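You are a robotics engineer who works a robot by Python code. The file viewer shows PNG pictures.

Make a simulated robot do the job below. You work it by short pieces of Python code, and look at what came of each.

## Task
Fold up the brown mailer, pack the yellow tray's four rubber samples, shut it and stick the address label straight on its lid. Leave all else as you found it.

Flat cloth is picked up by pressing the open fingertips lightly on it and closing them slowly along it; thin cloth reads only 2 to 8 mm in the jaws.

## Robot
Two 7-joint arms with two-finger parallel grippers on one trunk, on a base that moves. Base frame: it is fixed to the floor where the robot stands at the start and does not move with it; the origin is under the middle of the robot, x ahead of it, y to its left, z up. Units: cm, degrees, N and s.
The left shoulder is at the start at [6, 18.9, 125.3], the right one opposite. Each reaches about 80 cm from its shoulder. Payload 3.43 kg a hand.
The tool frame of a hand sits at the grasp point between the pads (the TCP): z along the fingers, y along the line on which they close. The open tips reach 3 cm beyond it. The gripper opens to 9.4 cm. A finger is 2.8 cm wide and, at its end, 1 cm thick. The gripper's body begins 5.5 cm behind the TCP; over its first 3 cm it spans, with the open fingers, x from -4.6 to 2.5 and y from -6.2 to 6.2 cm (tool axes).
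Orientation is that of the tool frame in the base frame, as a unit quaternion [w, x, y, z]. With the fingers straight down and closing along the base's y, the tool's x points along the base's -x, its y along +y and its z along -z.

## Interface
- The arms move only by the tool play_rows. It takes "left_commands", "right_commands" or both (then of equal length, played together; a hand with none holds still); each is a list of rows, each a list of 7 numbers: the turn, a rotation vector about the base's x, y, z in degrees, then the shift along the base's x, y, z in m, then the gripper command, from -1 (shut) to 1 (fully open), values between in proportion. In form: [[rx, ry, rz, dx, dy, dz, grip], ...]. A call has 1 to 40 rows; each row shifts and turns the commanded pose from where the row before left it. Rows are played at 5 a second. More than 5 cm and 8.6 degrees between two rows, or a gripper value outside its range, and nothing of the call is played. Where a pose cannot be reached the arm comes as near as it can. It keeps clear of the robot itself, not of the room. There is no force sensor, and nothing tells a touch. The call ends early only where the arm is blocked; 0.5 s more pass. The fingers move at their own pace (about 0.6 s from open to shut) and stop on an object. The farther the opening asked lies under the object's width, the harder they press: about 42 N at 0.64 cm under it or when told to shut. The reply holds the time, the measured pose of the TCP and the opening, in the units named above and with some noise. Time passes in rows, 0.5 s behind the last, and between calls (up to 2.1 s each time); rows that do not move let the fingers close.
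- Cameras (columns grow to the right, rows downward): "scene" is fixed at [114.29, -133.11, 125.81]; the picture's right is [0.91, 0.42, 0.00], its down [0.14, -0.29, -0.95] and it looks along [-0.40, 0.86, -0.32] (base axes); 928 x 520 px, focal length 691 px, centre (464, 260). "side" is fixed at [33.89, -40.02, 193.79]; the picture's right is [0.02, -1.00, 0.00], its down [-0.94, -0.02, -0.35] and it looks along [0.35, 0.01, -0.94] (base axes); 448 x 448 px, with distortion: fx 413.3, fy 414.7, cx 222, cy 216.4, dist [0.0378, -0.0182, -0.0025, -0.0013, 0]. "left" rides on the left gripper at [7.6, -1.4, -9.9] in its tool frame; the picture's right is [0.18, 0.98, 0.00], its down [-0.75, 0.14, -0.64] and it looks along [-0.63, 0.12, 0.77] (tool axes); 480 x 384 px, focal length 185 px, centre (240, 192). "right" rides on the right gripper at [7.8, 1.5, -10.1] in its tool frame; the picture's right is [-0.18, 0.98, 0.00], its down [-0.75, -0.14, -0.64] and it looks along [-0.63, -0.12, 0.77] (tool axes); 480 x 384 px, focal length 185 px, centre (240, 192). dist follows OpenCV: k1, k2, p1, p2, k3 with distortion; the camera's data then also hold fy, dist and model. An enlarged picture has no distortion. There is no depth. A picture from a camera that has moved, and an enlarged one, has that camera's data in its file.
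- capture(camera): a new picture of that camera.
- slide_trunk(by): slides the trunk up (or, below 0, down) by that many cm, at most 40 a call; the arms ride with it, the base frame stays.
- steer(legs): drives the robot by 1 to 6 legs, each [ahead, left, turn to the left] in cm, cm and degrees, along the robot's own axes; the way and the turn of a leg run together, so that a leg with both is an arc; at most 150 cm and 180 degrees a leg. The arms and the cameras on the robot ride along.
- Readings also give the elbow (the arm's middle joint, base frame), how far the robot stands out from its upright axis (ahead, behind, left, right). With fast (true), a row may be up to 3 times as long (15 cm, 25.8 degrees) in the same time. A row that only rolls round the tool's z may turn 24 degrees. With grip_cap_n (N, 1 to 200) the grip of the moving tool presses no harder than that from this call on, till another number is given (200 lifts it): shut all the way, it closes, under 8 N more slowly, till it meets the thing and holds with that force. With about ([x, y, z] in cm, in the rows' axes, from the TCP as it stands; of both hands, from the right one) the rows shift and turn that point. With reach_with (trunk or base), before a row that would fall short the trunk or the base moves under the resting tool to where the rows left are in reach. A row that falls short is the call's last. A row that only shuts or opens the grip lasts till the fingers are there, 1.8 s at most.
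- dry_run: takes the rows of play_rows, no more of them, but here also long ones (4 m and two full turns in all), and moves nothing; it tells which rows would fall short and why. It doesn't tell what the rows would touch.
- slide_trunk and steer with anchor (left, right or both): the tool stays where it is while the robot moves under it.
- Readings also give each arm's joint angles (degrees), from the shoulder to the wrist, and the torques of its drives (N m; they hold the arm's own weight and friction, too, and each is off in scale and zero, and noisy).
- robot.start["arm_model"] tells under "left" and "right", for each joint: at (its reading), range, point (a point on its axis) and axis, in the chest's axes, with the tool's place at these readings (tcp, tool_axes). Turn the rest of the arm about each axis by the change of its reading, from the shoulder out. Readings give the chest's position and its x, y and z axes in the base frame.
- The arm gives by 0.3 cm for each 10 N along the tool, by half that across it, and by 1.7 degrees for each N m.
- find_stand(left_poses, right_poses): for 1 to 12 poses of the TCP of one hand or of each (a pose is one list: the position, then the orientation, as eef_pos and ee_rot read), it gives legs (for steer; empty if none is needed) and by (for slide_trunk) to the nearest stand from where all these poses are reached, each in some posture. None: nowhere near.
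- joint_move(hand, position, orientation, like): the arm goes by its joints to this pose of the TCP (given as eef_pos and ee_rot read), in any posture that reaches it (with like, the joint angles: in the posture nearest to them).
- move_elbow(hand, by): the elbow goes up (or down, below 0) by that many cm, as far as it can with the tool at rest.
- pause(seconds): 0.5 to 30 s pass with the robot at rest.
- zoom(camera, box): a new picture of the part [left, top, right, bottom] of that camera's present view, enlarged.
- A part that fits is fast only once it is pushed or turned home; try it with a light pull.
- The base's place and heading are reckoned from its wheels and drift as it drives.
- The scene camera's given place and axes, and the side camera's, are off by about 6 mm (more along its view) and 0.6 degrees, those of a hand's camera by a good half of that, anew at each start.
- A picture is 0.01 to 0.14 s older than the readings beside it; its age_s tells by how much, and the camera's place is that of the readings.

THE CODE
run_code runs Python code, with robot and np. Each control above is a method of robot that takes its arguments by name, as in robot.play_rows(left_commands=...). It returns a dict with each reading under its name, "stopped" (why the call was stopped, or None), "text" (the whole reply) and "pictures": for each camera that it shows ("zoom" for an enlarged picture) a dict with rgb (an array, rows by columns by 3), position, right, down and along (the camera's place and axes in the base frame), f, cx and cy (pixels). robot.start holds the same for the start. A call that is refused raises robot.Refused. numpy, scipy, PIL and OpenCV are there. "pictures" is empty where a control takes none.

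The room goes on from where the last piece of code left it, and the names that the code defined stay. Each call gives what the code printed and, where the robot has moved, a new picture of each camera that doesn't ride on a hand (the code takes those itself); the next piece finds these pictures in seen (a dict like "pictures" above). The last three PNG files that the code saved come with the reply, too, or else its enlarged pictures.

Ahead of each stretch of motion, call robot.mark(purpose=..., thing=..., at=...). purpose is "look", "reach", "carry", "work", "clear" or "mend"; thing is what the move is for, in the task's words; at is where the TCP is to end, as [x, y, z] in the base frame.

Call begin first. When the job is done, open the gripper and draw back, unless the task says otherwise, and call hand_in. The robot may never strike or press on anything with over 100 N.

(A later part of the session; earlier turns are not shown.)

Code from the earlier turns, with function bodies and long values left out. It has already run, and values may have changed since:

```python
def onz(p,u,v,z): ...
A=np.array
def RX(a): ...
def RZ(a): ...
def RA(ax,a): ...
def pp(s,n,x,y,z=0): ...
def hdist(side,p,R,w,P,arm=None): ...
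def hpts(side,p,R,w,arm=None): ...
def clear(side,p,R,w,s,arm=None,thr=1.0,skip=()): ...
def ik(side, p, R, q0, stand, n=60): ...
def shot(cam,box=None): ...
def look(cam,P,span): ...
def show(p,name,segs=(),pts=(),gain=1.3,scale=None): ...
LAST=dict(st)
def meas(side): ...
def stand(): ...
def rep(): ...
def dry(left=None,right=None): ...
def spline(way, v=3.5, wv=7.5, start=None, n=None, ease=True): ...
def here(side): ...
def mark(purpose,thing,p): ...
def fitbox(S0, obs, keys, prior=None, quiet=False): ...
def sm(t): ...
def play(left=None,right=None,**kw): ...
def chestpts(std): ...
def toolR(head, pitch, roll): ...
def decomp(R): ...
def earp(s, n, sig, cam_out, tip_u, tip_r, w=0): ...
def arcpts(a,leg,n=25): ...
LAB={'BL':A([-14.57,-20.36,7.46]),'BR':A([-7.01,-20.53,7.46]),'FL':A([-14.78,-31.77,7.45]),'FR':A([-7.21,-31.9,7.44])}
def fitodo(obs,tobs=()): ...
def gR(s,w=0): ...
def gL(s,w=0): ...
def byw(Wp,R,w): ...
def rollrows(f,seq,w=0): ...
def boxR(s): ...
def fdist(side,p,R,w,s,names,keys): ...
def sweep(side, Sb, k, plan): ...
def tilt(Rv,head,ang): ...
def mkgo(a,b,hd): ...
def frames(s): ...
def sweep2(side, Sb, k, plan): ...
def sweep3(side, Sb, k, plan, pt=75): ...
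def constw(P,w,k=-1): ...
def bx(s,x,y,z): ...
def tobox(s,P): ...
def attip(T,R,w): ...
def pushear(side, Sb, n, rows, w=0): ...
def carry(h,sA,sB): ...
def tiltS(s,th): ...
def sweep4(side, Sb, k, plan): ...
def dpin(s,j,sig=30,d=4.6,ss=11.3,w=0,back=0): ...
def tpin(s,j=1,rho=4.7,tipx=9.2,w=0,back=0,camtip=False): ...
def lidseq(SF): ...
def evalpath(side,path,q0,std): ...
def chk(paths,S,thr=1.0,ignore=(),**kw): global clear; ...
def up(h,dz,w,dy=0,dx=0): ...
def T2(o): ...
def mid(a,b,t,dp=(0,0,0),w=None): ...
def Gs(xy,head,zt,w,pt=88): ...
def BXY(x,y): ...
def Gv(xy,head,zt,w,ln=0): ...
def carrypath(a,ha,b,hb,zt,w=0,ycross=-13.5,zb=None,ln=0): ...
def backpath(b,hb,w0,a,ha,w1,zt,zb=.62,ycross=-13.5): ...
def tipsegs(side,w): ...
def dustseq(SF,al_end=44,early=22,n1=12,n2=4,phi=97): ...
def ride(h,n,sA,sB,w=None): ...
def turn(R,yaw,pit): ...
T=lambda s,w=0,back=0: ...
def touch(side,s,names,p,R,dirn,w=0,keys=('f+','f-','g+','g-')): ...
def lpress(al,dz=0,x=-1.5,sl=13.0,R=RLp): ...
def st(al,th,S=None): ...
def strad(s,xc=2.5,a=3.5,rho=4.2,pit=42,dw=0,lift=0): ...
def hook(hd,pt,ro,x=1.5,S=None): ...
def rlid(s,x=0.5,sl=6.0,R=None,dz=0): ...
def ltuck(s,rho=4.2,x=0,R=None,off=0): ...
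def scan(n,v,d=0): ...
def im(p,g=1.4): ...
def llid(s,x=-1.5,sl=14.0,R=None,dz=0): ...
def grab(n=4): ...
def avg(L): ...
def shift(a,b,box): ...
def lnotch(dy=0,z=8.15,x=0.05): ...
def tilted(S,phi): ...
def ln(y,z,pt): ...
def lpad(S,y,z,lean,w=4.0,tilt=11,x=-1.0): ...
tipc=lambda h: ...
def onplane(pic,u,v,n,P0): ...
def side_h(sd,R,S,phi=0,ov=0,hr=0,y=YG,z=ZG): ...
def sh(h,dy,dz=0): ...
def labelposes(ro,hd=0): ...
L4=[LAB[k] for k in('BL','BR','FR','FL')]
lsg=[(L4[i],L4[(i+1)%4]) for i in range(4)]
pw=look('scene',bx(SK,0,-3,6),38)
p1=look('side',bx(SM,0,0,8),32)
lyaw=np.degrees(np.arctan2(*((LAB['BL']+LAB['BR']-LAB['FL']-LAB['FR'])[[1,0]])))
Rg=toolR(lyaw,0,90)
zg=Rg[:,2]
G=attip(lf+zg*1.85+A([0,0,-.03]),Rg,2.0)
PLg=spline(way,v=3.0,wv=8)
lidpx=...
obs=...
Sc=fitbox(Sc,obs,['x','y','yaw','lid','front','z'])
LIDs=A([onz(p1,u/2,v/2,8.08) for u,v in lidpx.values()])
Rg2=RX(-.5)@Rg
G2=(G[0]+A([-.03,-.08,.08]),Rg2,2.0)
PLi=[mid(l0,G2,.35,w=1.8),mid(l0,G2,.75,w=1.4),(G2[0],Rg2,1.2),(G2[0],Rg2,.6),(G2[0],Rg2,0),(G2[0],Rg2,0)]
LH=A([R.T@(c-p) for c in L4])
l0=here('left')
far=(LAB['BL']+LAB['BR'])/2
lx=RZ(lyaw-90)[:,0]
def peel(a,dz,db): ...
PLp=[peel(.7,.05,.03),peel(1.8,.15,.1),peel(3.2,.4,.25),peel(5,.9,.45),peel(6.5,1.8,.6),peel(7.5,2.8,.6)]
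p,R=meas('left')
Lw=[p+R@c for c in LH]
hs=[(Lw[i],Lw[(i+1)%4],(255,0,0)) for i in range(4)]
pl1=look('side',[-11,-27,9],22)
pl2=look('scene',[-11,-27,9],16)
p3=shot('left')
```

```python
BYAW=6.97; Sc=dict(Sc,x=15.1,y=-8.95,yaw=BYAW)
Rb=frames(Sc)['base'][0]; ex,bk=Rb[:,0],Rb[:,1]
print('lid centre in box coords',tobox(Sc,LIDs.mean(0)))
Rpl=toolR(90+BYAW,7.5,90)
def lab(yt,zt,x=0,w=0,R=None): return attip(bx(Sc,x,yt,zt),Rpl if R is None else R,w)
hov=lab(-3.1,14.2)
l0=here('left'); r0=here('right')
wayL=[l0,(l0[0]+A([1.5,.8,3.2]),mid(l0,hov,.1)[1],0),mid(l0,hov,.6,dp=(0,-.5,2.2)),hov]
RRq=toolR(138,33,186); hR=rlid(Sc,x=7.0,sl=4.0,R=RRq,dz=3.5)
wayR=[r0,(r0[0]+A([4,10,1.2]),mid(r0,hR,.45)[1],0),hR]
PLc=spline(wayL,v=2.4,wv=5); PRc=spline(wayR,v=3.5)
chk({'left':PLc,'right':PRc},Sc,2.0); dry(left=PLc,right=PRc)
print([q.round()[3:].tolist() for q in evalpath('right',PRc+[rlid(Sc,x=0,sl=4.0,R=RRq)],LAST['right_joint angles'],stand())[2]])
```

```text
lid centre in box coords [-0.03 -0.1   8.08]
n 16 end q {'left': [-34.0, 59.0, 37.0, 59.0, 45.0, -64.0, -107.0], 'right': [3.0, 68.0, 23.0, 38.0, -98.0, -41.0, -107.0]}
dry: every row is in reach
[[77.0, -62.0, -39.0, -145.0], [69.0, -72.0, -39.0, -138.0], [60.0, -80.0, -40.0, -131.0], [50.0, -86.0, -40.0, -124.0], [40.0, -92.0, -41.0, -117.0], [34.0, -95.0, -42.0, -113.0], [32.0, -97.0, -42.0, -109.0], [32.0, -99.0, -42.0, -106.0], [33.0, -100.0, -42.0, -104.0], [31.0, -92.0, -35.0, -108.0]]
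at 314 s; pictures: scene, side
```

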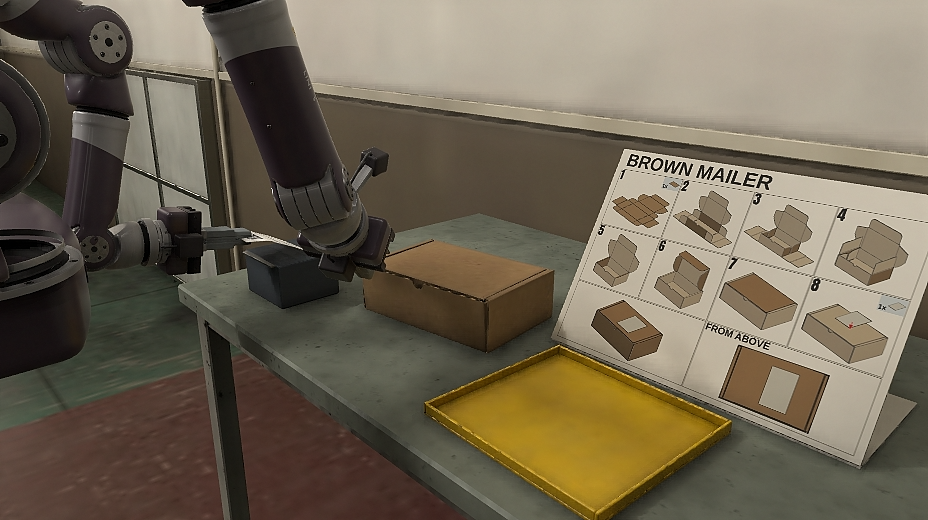

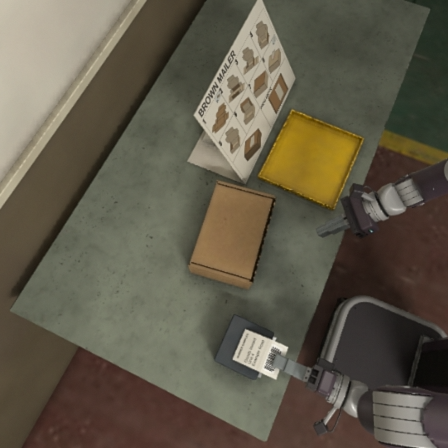

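```python
print('far corner',T2([(pl1,(179/2,516/2)),(p3,(447/2,178/2))]))
hov=lab(-3.1,14.8)
wayL=[l0,(l0[0]+A([1.2,.6,3.4]),mid(l0,hov,.1)[1],0),mid(l0,hov,.6,dp=(0,-.5,2.3)),hov]
PLc=spline(wayL,v=2.4,wv=5)
mark('carry','address label',hov[0])
r=play(left=PLc,right=PRc); rep()
pl1=look('side',bx(Sc,0,0,10),28); pl2=look('scene',bx(Sc,0,0,11),24); p3=shot('left'); p4=shot('right')
TG=[bx(Sc,x,y-.1,8.1) for x,y in((-3.78,5.7),(3.78,5.7),(3.78,-5.7),(-3.78,-5.7))]; tg=[(TG[i],TG[(i+1)%4]) for i in range(4)]
show(pl1,'z0.png',tg); show(pl2,'z1.png',tg); show(p4,'z2.png',tg)
```

```text
far corner [-14.68 -21.68   7.34]
left tcp [ 15.9  -14.8   14.95] err [ 0.06  0.17 -0.24] rot err [ 0.2  0.1 -0.2] w 0.06 q [ -33.   57.   39.   59.   45.  -64. -107.] tq [ -0.47 -17.08  -7.97  -4.25  -0.01  -1.44  -0.18]
right tcp [22.26 -5.99 14.49] err [-0.02  0.11  0.02] rot err [-0.2  0.  -0.1] w 0.01 q [   3.   66.   26.   37.  -98.  -41. -107.] tq [  0.02 -17.74 -10.86  -4.89   0.62  -0.47   0.  ]
t 318.6 stand [ 13.67 -77.1   90.12  37.51]
at 319 s; pictures: scene, side, z0.png, z1.png, z2.png
```

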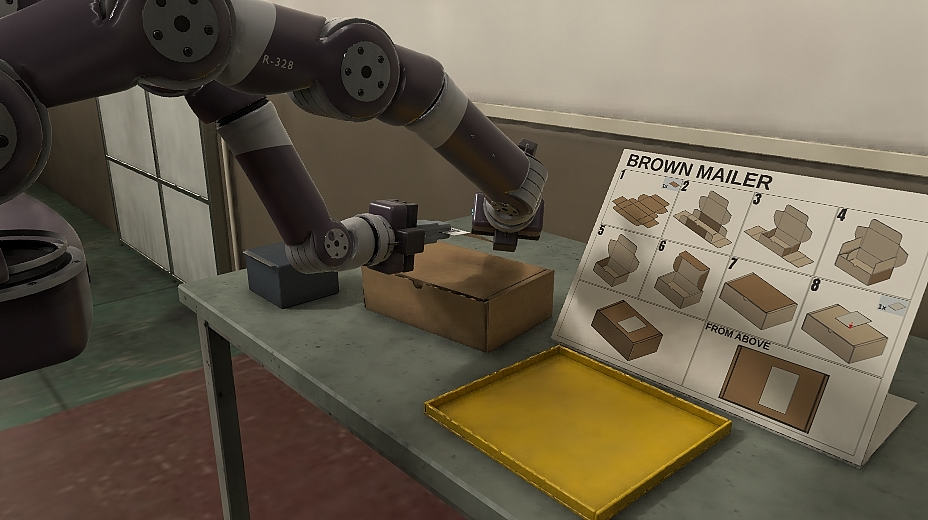

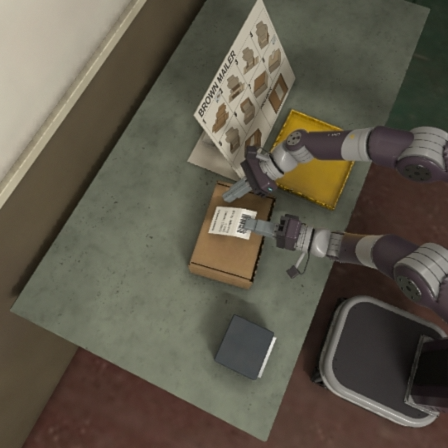

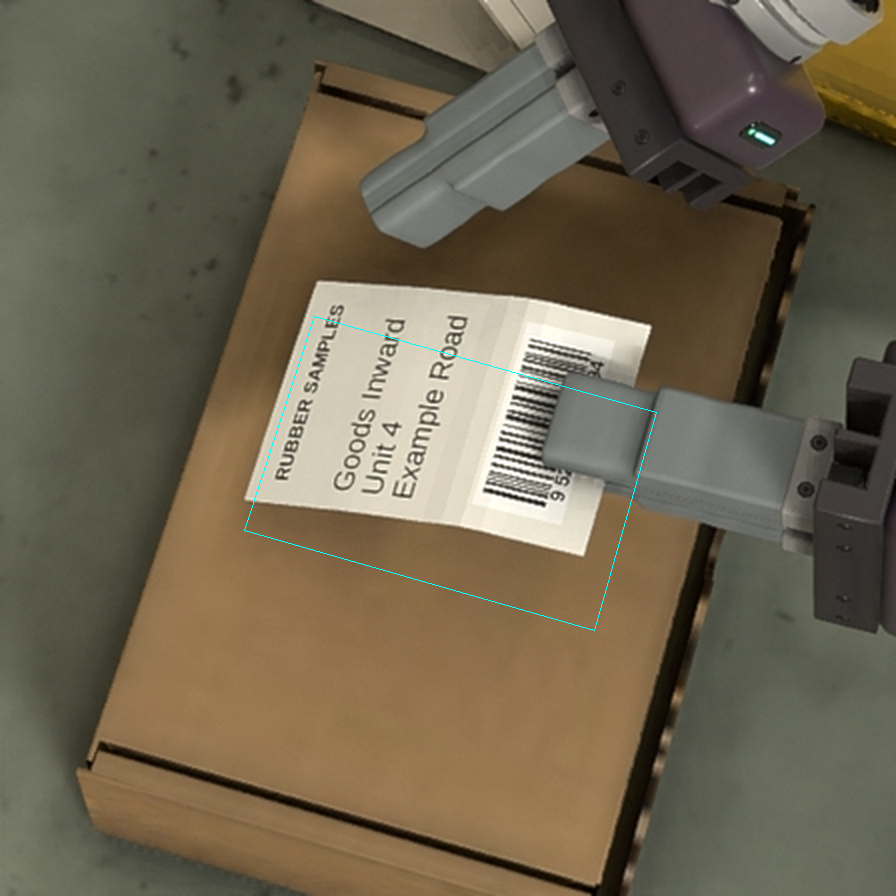

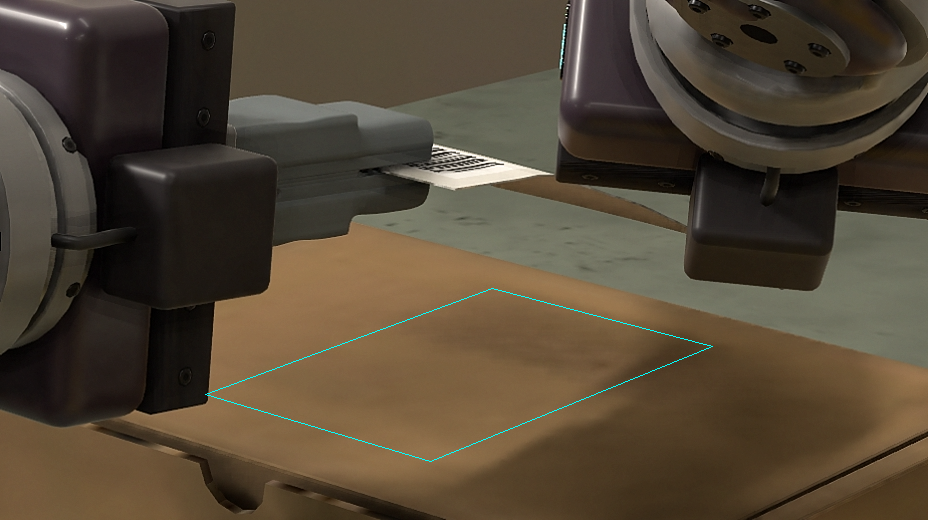

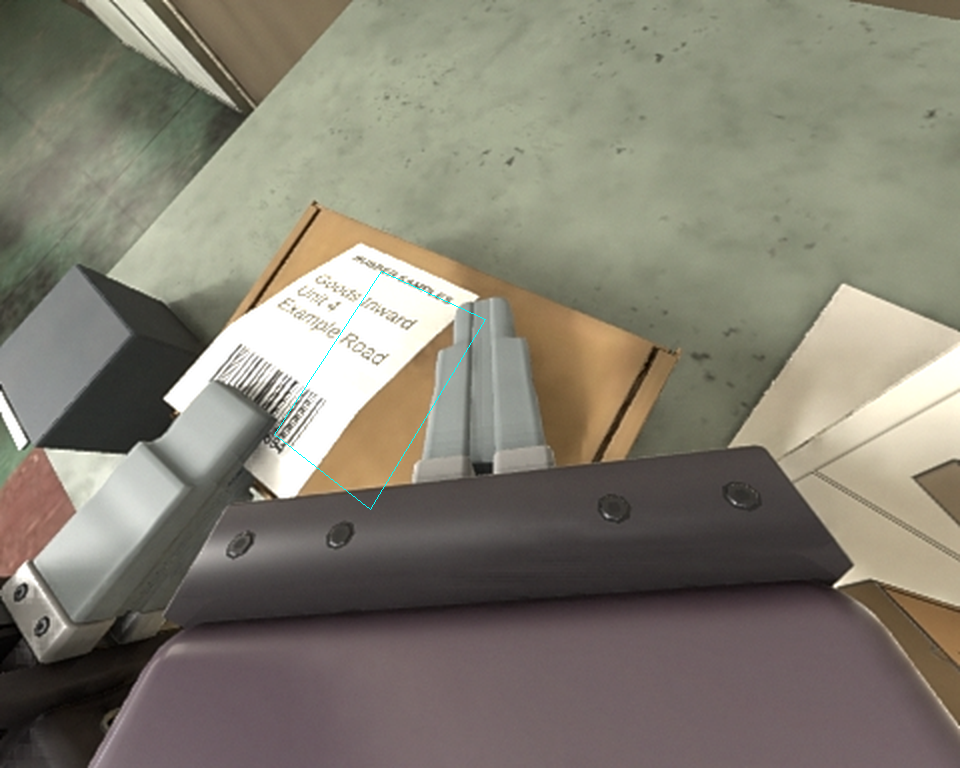

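```python
p,R=meas('left'); print('tip',tobox(Sc,p+3*R[:,2]).round(2),A(decomp(R)).round(2))
print('FL',tobox(Sc,T2([(pl1,(584/2,556/2)),(p4,(164/2,399/2))])).round(2),'FR',tobox(Sc,T2([(pl1,(651/2,325/2)),(pl2,(453,189))])).round(2))
print('BL',tobox(Sc,T2([(pl1,(245/2,500/2)),(p4,(360/2,243/2))])).round(2),'BR',tobox(Sc,T2([(pl1,(318/2,281/2)),(p4,(479/2,296/2))])).round(2))
print('near by hand',[tobox(Sc,p+R@c).round(2) for c in LH[2:]])
zn=tobox(Sc,p+R@LH[2])[2]
N_=[tobox(Sc,onz(pl1,u/2,v/2,zn)) for u,v in((584,556),(651,325))]; print(A(N_).round(2),np.degrees(np.arctan2(*(N_[1]-N_[0])[[1,0]])))
for z in(10,10.5,11):
    F_=[tobox(Sc,onz(pl1,u/2,v/2,z)) for u,v in((245,500),(318,281))]; print(z,A(F_).round(2).tolist(),np.degrees(np.arctan2(*(F_[1]-F_[0])[[1,0]])).round(2))
show(p3,'z0.png',tg)
```

```text
tip [ 0.09 -2.93 14.57] [96.78  7.3  90.1 ]
FL [-3.69 -5.05 14.69] FR [ 3.85 -5.03 14.89]
BL [-3.66  5.62 10.85] BR [ 4.    5.63 10.77]
near by hand [array([ 3.85, -4.98, 14.81]), array([-3.72, -4.95, 14.83])]
[[-3.74 -5.03 14.81]
 [ 3.88 -5.03 14.81]] 0.021234008297577885
10 [[-3.41, 5.66, 10.0], [4.27, 5.64, 10.0]] -0.18
10.5 [[-3.57, 5.59, 10.5], [4.07, 5.57, 10.5]] -0.18
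11 [[-3.73, 5.53, 11.0], [3.88, 5.5, 11.0]] -0.18
at 319 s; pictures: z0.png
```

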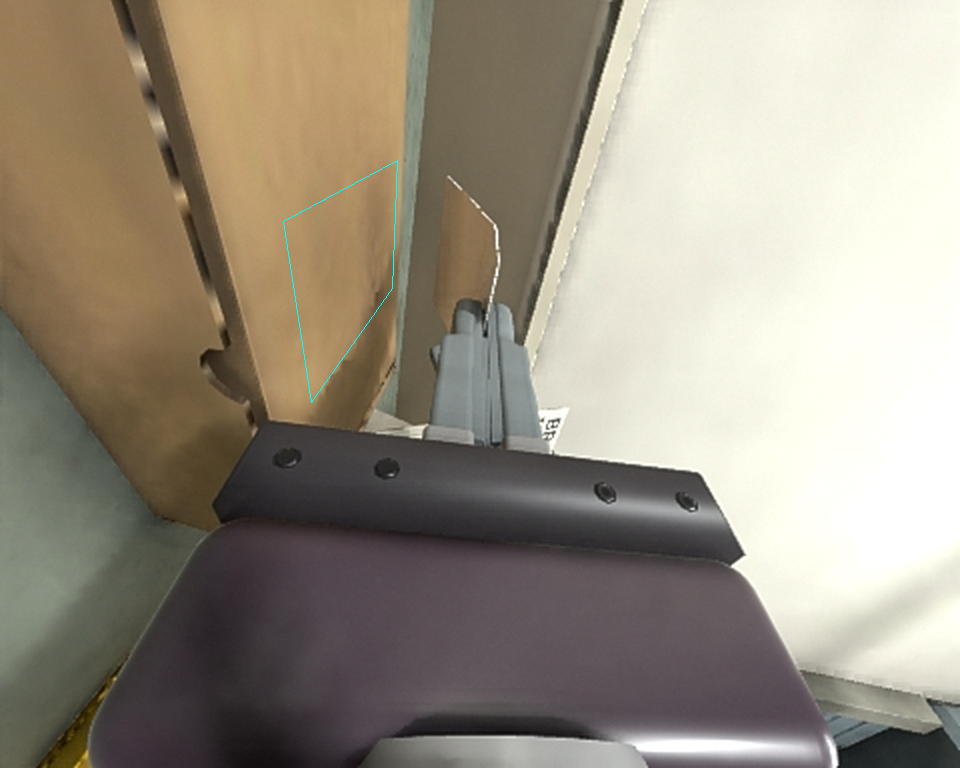

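```python
l0=here('left'); r0=here('right')
seq=[(-.05,0,-.9),(-.12,0,-2.0),(-.12,-.02,-2.7),(-.12,-.25,-3.35),(-.12,-.45,-4.0),(-.12,-.57,-4.55),(-.12,-.62,-4.93)]
PLd2=[(l0[0]+Rb@A(d),l0[1],0) for d in seq]
for R_ in (toolR(138,33,186),toolR(150,42,186),toolR(160,45,186),toolR(145,48,186)):
    h=rlid(Sc,x=0,sl=7.8-3.8,R=R_); e=evalpath('right',[mid(r0,h,t) for t in(0,.5,1)],LAST['right_joint angles'],stand()); arm=ik('right',h[0],h[1],e[2][-1],stand())[2]
    dd=hdist('left',PLd2[-1][0],PLd2[-1][1],.8,hpts('right',*h,arm),None); k=min(dd,key=dd.get); print(A(decomp(R_)).round(),k,round(dd[k],1),e[0],e[2][-1].round(),clear('right',*h,Sc,arm,thr=3))
print(clear('left',PLd2[-1][0]+A([0,0,-.24]),PLd2[-1][1],.6,Sc,thr=2))
```

```text
[ 138.   33. -174.] g+ 0.4 0.0 [  -4.   71.   27.   33.  -91.  -35. -110.] {'lid:f+': 0.0}
[ 150.   42. -174.] g+ 1.7 0.0 [  -4.   90.   -4.   34. -121.  -46.  -88.] {'lid:f+': 0.0}
[ 160.   45. -174.] g+ 2.6 1.5 [  -3.  104.  -20.   25. -131.  -57.  -82.] {'lid:f+': 0.0}
[ 145.   48. -174.] g+ 2.4 0.0 [  -6.   88.   -7.   38. -130.  -41.  -76.] {'back:f+': 3.0, 'lid:f+': 0.0}
{'front:g-': 0.4, 'lid:g-': 0.2, 'tuck:g-': 0.4}
at 319 s; pictures: none, as the robot has not moved
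```

```python
RRq=toolR(146,45,184); Sc=dict(Sc,lid=88.0)
hP=rlid(Sc,x=0.3,sl=7.8-3.6,R=RRq); print(hP[0],tobox(Sc,pp(Sc,'lid',0,15.95+4.2,-.15)))
hH=(hP[0]+ex*1.5+A([0,0,2.6]),RRq,0)
PRd2=[r0]*2+spline([r0,mid(r0,hH,.5,dp=(0,0,.6)),hH],n=5)
PLd2[-1]=(l0[0]+Rb@A([-.12,-.62,-4.88]),l0[1],0)
chk({'left':PLd2,'right':PRd2},Sc,.8); dry(left=PLd2,right=PRd2+[hP])
mark('carry','address label',PLd2[-1][0])
r=play(left=PLd2,right=PRd2); rep()
p,R=meas('left'); print('tip',tobox(Sc,p+3*R[:,2]).round(2),A(decomp(R)).round(2))
pl1=look('side',bx(Sc,0,0,9),28); pl2=look('scene',bx(Sc,0,0,9),20); p3=shot('left'); p4=shot('right')
show(pl1,'z0.png',tg); show(pl2,'z1.png',tg); show(p3,'z2.png',tg)
```

```text
[15.36 -6.69 11.24] [-0.    3.6   8.08]
6 [('left', {'lid:g-': 0.6})]
n 7 end q {'left': [-34.0, 69.0, 31.0, 60.0, 45.0, -67.0, -104.0], 'right': [-3.0, 81.0, -3.0, 44.0, -123.0, -42.0, -87.0]}
dry: every row is in reach
left tcp [ 15.86 -15.42  10.37] err [0.06 0.19 0.06] rot err [ 0.2  0.1 -0.2] w 0.06 q [ -34.   66.   38.   54.   45.  -66. -106.] tq [  0.04 -17.78  -7.72  -4.18   0.01  -1.43  -0.17]
right tcp [16.75 -6.39 13.86] err [-0.1   0.12  0.02] rot err [ 0.2 -0.  -0.2] w 0.01 q [  -4.   76.   10.   35. -125.  -43.  -85.] tq [ -0.06 -18.88 -10.92  -4.89   0.67   0.01  -0.03]
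t 320.5 stand [ 13.65 -77.1   90.12  37.51]
tip [-0.02 -3.54  9.99] [96.78  7.3  90.1 ]
at 320 s; pictures: scene, side, z0.png, z1.png, z2.png
```

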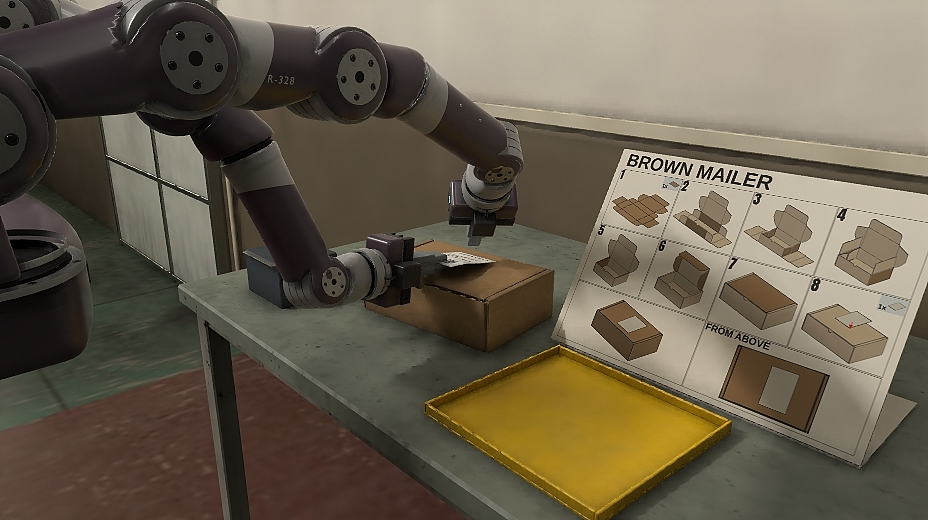

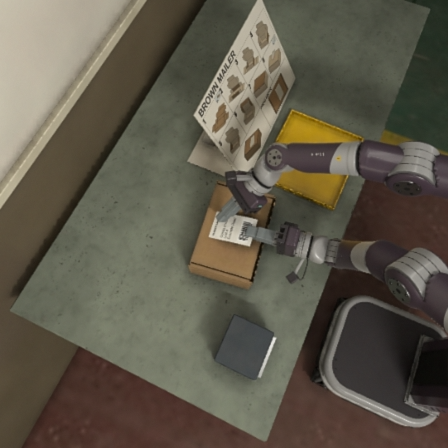

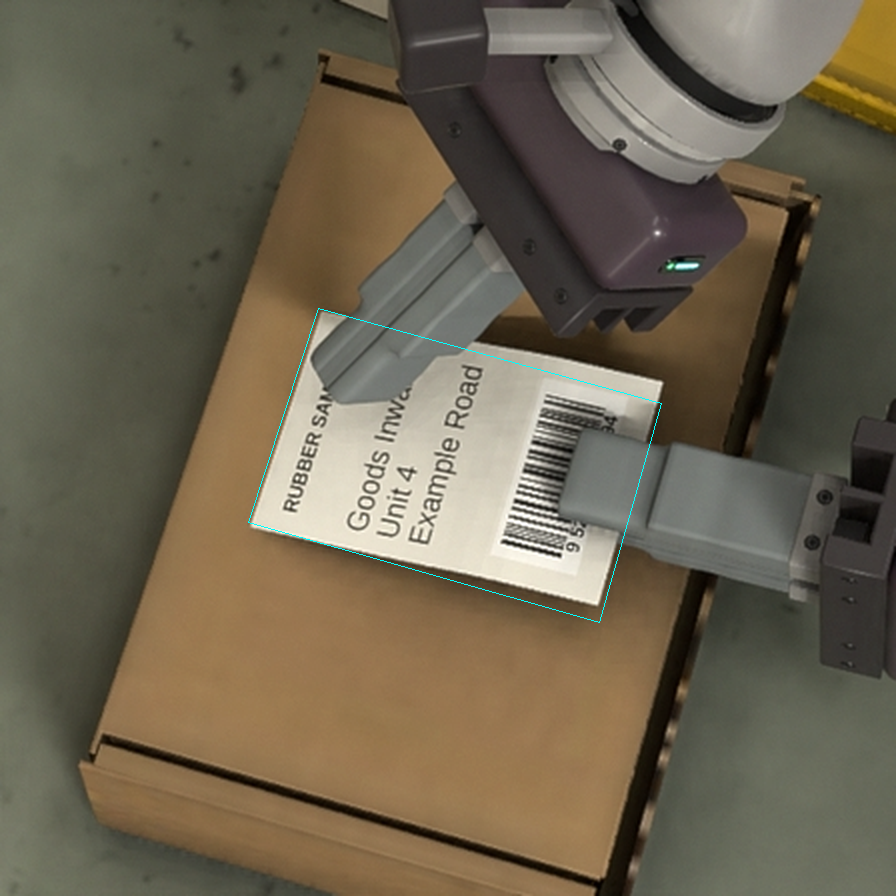

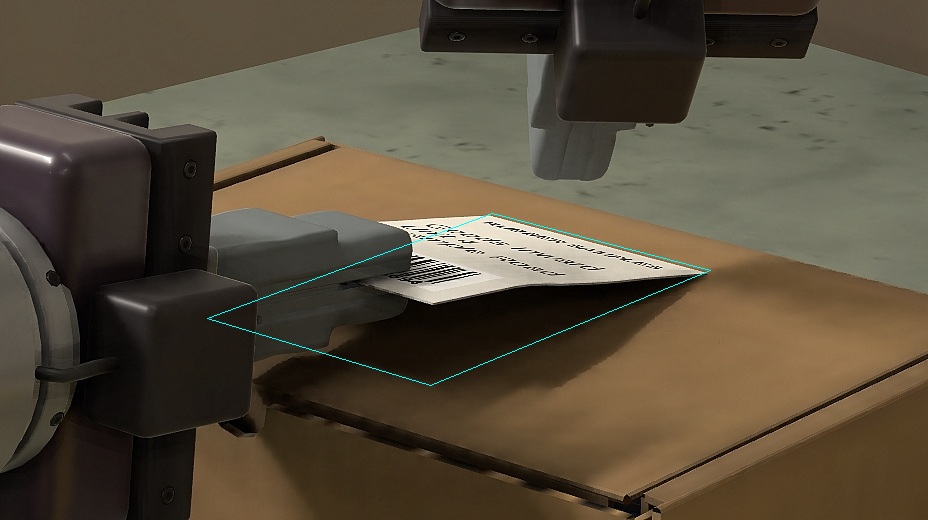

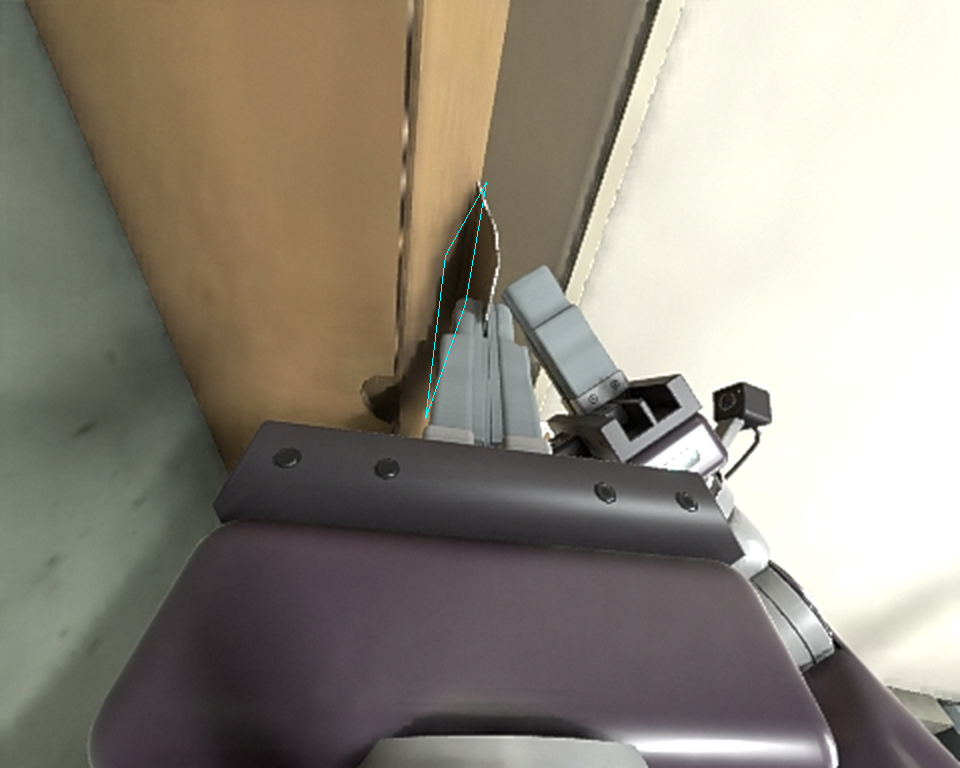

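```python
l0=here('left'); r0=here('right')
PRp=[mid(r0,hP,.45,dp=(-.3,0,0)),(hP[0]+A([0,0,.7]),RRq,0),(hP[0]+A([0,0,.2]),RRq,0),(hP[0]+A([0,0,-.15]),RRq,0),(hP[0]+A([0,0,-.45]),RRq,0),(hP[0]+A([0,0,-.45]),RRq,0)]
PLp2=[(l0[0]+A([0,0,-.18]),l0[1],0),(l0[0]+A([0,0,-.33]),l0[1],0)]
mark('work','address label',PRp[-1][0])
r=play(left=PLp2,right=PRp); rep()
p,R=meas('left'); print('tip',tobox(Sc,p+3*R[:,2]).round(2),A(decomp(R)).round(2))
pl1=look('side',bx(Sc,0,0,9),28); pl2=look('scene',bx(Sc,0,0,9),20); p3=shot('left',[180,70,300,166])
show(pl1,'z0.png',tg); show(pl2,'z1.png',tg); show(p3,'z2.png')
```

```text
left tcp [ 15.86 -15.37  10.  ] err [0.06 0.24 0.02] rot err [ 0.2  0.1 -0.2] w 0.06 q [ -34.   67.   38.   53.   45.  -66. -106.] tq [ -0.68 -16.89  -7.5   -3.49   0.02  -1.73  -0.07]
right tcp [15.45 -6.61 11.02] err [0.1  0.08 0.23] rot err [ 0.2  0.2 -0. ] w 0.01 q [  -5.   81.    9.   32. -124.  -41.  -85.] tq [  0.24 -14.97  -7.85  -2.96   0.01   0.23  -0.03]
t 321.9 stand [ 13.56 -77.18  90.12  37.47]
tip [-0.02 -3.48  9.62] [96.78  7.3  90.1 ]
at 322 s; pictures: scene, side, z0.png, z1.png, z2.png
```

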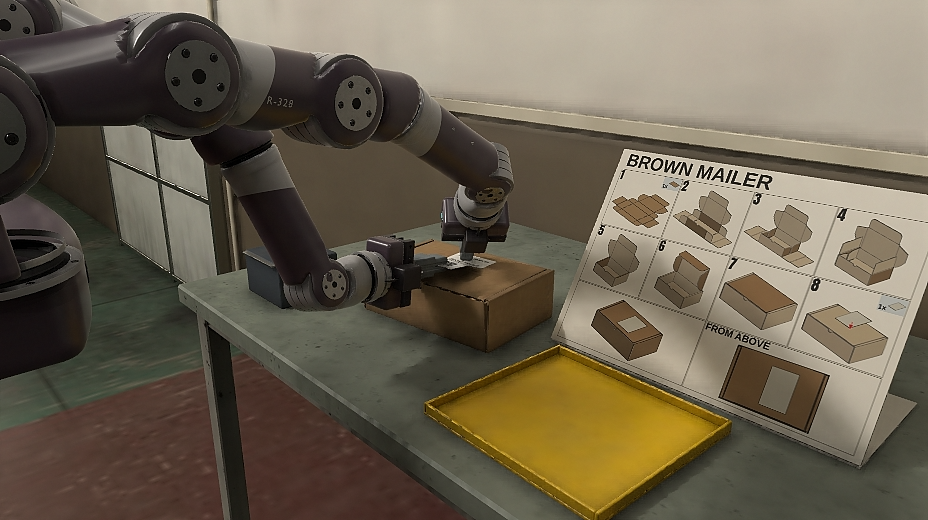

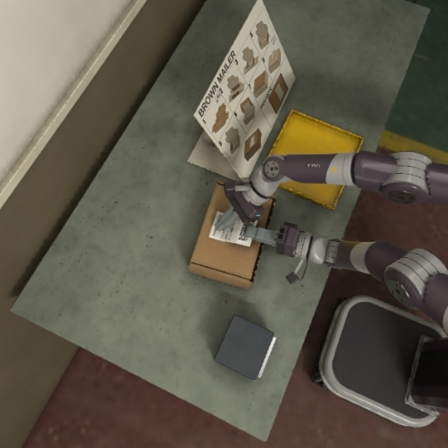

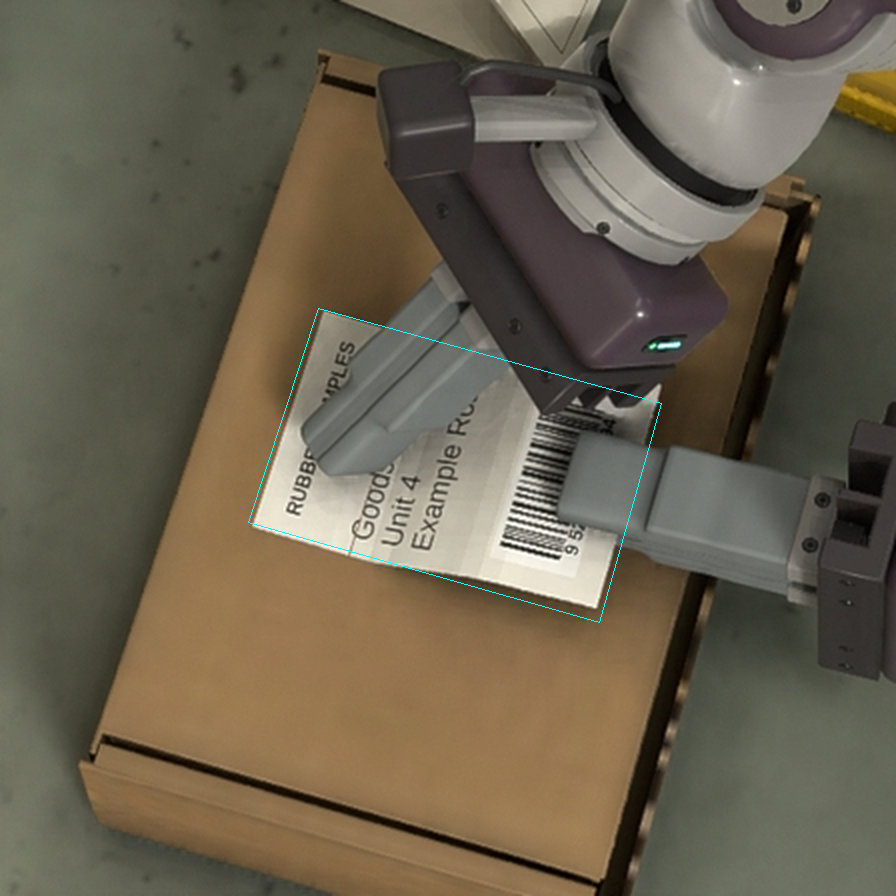

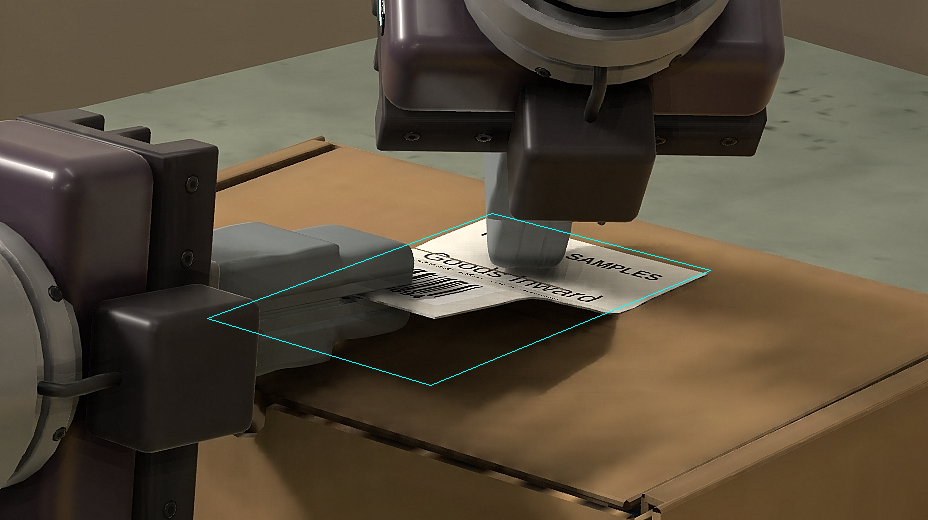

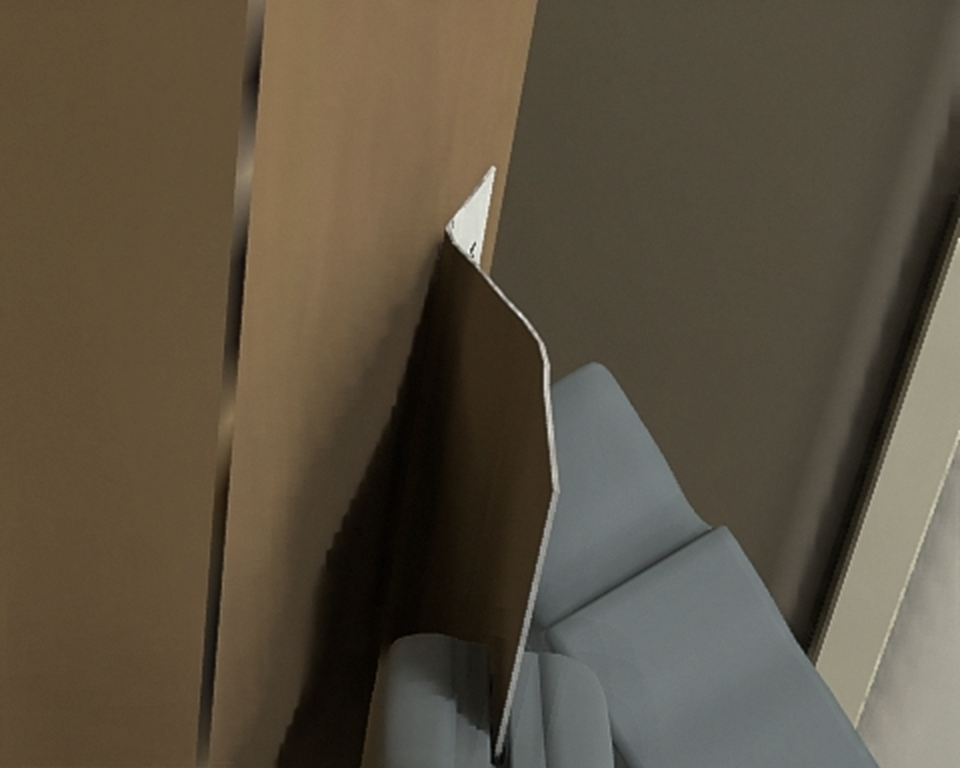

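```python
l0=here('left'); zl=l0[1][:,2]; u_=A([0,0,.18])
PLo=[(l0[0]+u_*.5,l0[1],.7),(l0[0]+u_,l0[1],.7),(l0[0]+u_-zl*.6,l0[1],.7),(l0[0]+u_-zl*1.8,l0[1],.7),(l0[0]+u_-zl*3.4,l0[1],.8)]
endL=(l0[0]-zl*12+A([-6,0,4]),toolR(92,14,88),3.0)
PLo+=spline([PLo[-1],(l0[0]+u_-zl*7+A([-1,0,.8]),l0[1],1.2),endL],v=3.0)
chk({'left':PLo},Sc,.6); dry(left=PLo)
mark('clear','address label',endL[0])
r=play(left=PLo); rep()
pl1=look('side',bx(Sc,0,0,9),28); pl2=look('scene',bx(Sc,0,0,9),20); p3=shot('left')
show(pl1,'z0.png',tg); show(pl2,'z1.png'); show(p3,'z2.png')
```

```text
0 [('left', {'front:g-': 0.4, 'lid:g-': 0.2, 'tuck:g-': 0.4}), ('hands', 'g+', 1.6)]
1 [('left', {'front:g-': 0.5, 'lid:g-': 0.3, 'tuck:g-': 0.5}), ('hands', 'g+', 1.5)]
2 [('left', {'front:g-': 0.5, 'lid:g-': 0.4, 'tuck:g-': 0.5}), ('hands', 'f+', 1.8)]
3 [('left', {'front:g-': 0.5}), ('hands', 'f+', 1.8)]
4 [('hands', 'f+', 2.2)]
n 10 end q {'left': [-36.0, 37.0, 50.0, 92.0, 38.0, -75.0, -89.0]}
dry: every row is in reach
left tcp [ 11.31 -27.26  15.45] err [ 0.07  0.16 -0.1 ] rot err [-0.1  0.1  0. ] w 3.01 q [-36.  34.  56.  87.  38. -73. -90.] tq [ -0.51 -12.17  -6.97  -2.71   0.25  -1.55  -0.15]
right tcp [15.46 -6.6  11.01] err [0.1  0.09 0.22] rot err [ 0.4  0.2 -0.3] w 0.01 q [  -5.   81.    8.   32. -124.  -42.  -85.] tq [ -0.37 -14.8   -8.01  -3.07   0.03  -0.03   0.04]
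t 324.4 stand [ 13.55 -77.23  90.12  37.46]
at 324 s; pictures: scene, side, z0.png, z1.png, z2.png
```

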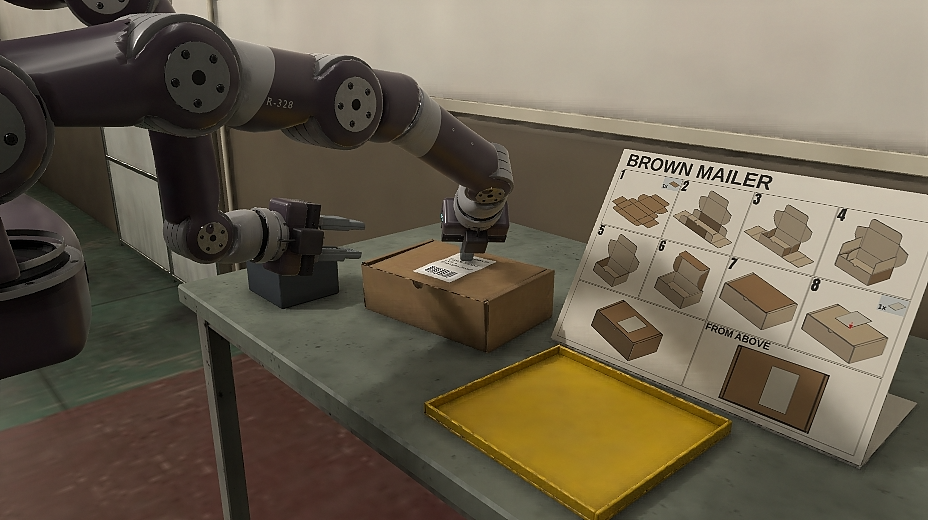

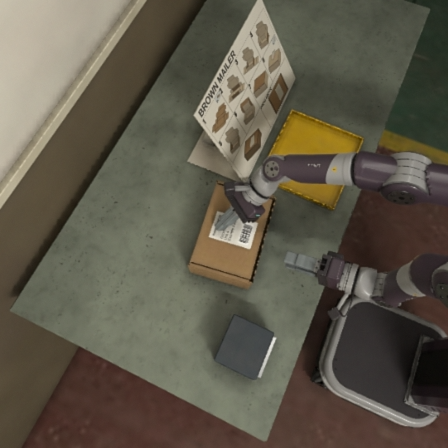

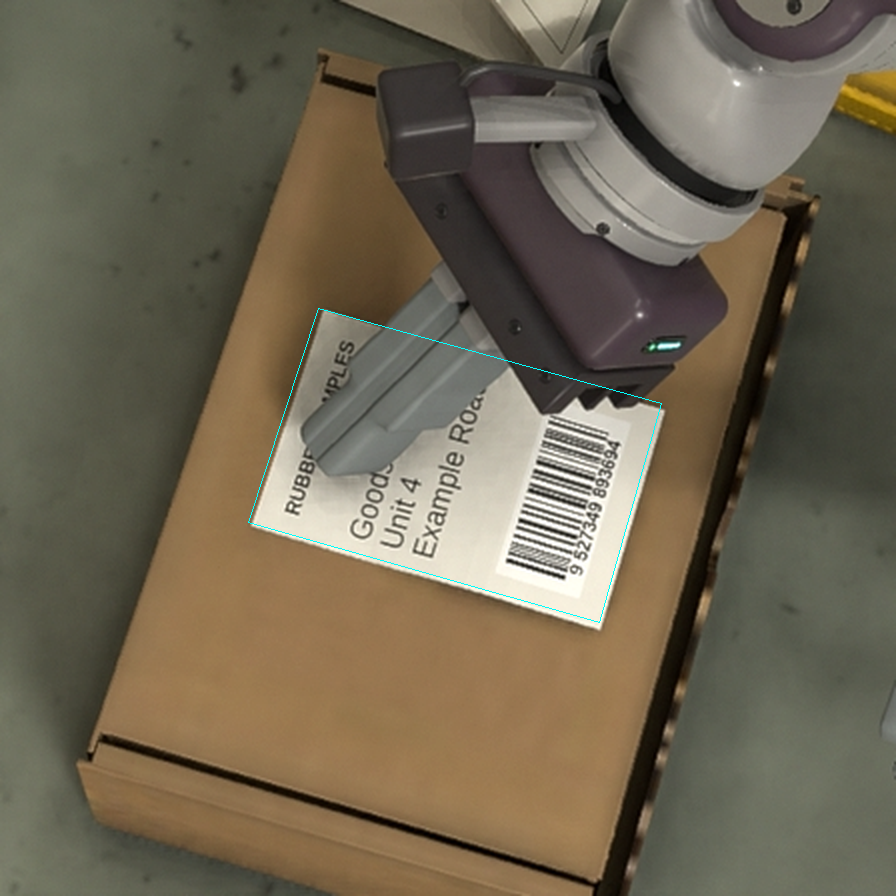

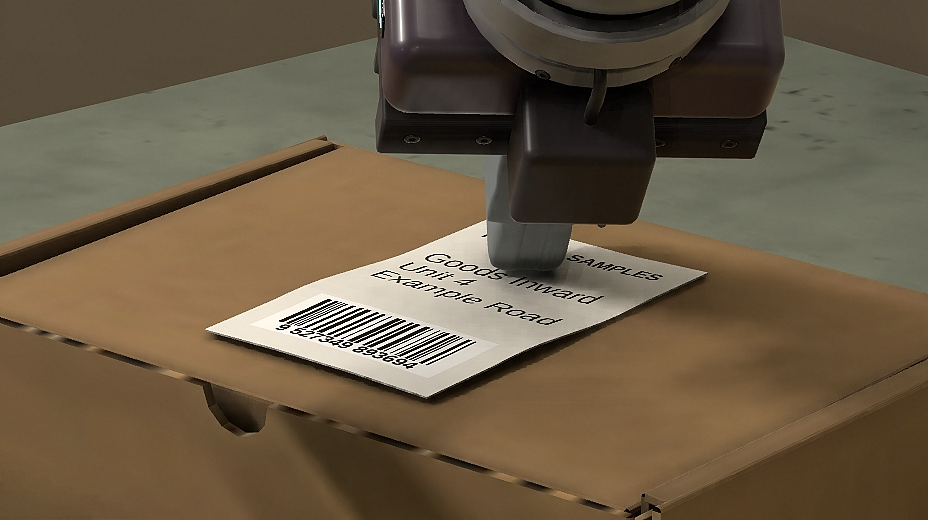

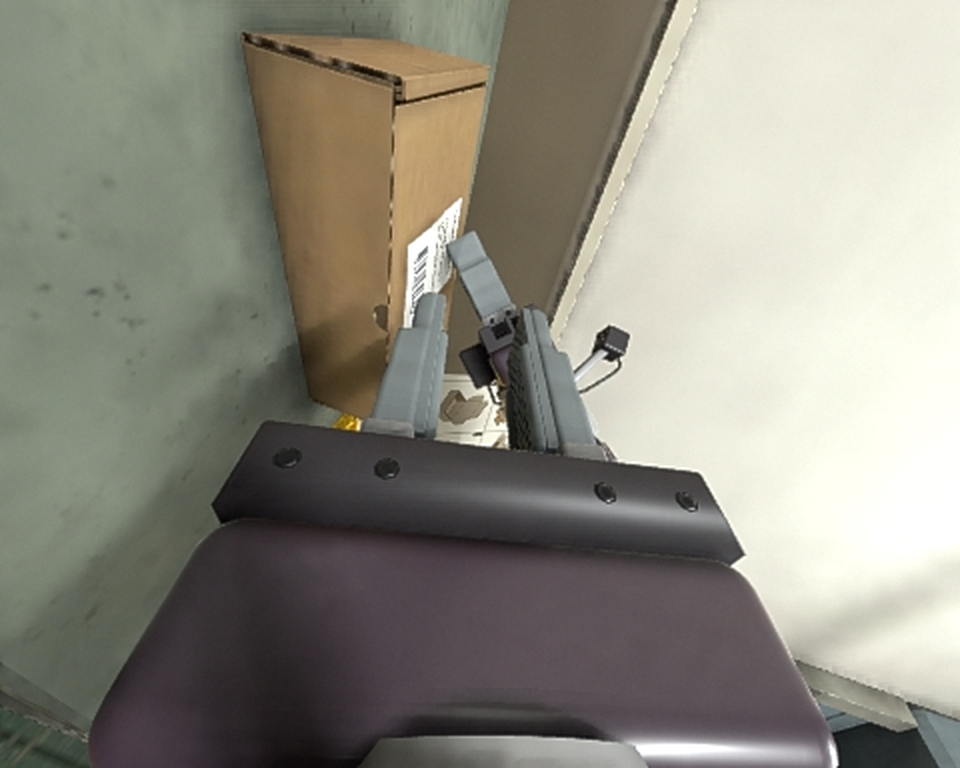

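```python
r0=here('right')
def at(x,y,dz): return (r0[0]+ex*(x-.3)+bk*(y-3.6)+A([0,0,.025*(y-3.6)+dz]),RRq,0)
PRm_=[at(.3,3.6,-.15),at(.3,3.6,-.15),at(.3,3.3,.7),at(.2,1.6,1.3),at(.1,0,.8),at(.1,-.1,.2),at(.1,-.1,-.15),at(.1,-.1,-.15),at(.1,-.1,-.15),
      at(.1,-.4,.7),at(.1,-2.2,1.3),at(.1,-3.9,.8),at(.1,-4.0,.2),at(.1,-4.0,-.15),at(.1,-4.0,-.15),at(.1,-4.0,-.15)]
chk({'right':PRm_},Sc,1.0,ignore=('lid',)); dry(right=PRm_)
mark('work','address label',PRm_[-1][0])
r=play(right=PRm_); rep()
pl1=look('side',bx(Sc,0,0,9),28); pl2=look('scene',bx(Sc,0,0,9),20); p3=shot('left',[170,70,290,166])
show(pl1,'z0.png',tg); show(pl2,'z1.png'); show(p3,'z2.png')
```

```text
n 16 end q {'right': [-5.0, 55.0, 36.0, 49.0, -103.0, -35.0, -112.0]}
dry: every row is in reach
left tcp [ 11.31 -27.25  15.44] err [ 0.07  0.17 -0.11] rot err [-0.1 -0.   0.2] w 3.01 q [-36.  34.  56.  87.  39. -73. -90.] tq [ -0.83 -12.89  -7.12  -2.69   0.15  -1.44  -0.18]
right tcp [ 16.09 -14.22  10.75] err [0.01 0.03 0.3 ] rot err [ 0.4  0.3 -0.1] w 0.01 q [  -5.   54.   36.   50. -102.  -34. -113.] tq [ -0.1  -11.61  -6.11  -1.47  -0.31  -0.03   0.07]
t 327.6 stand [ 13.55 -77.15  90.12  37.56]
at 328 s; pictures: scene, side, z0.png, z1.png, z2.png
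```

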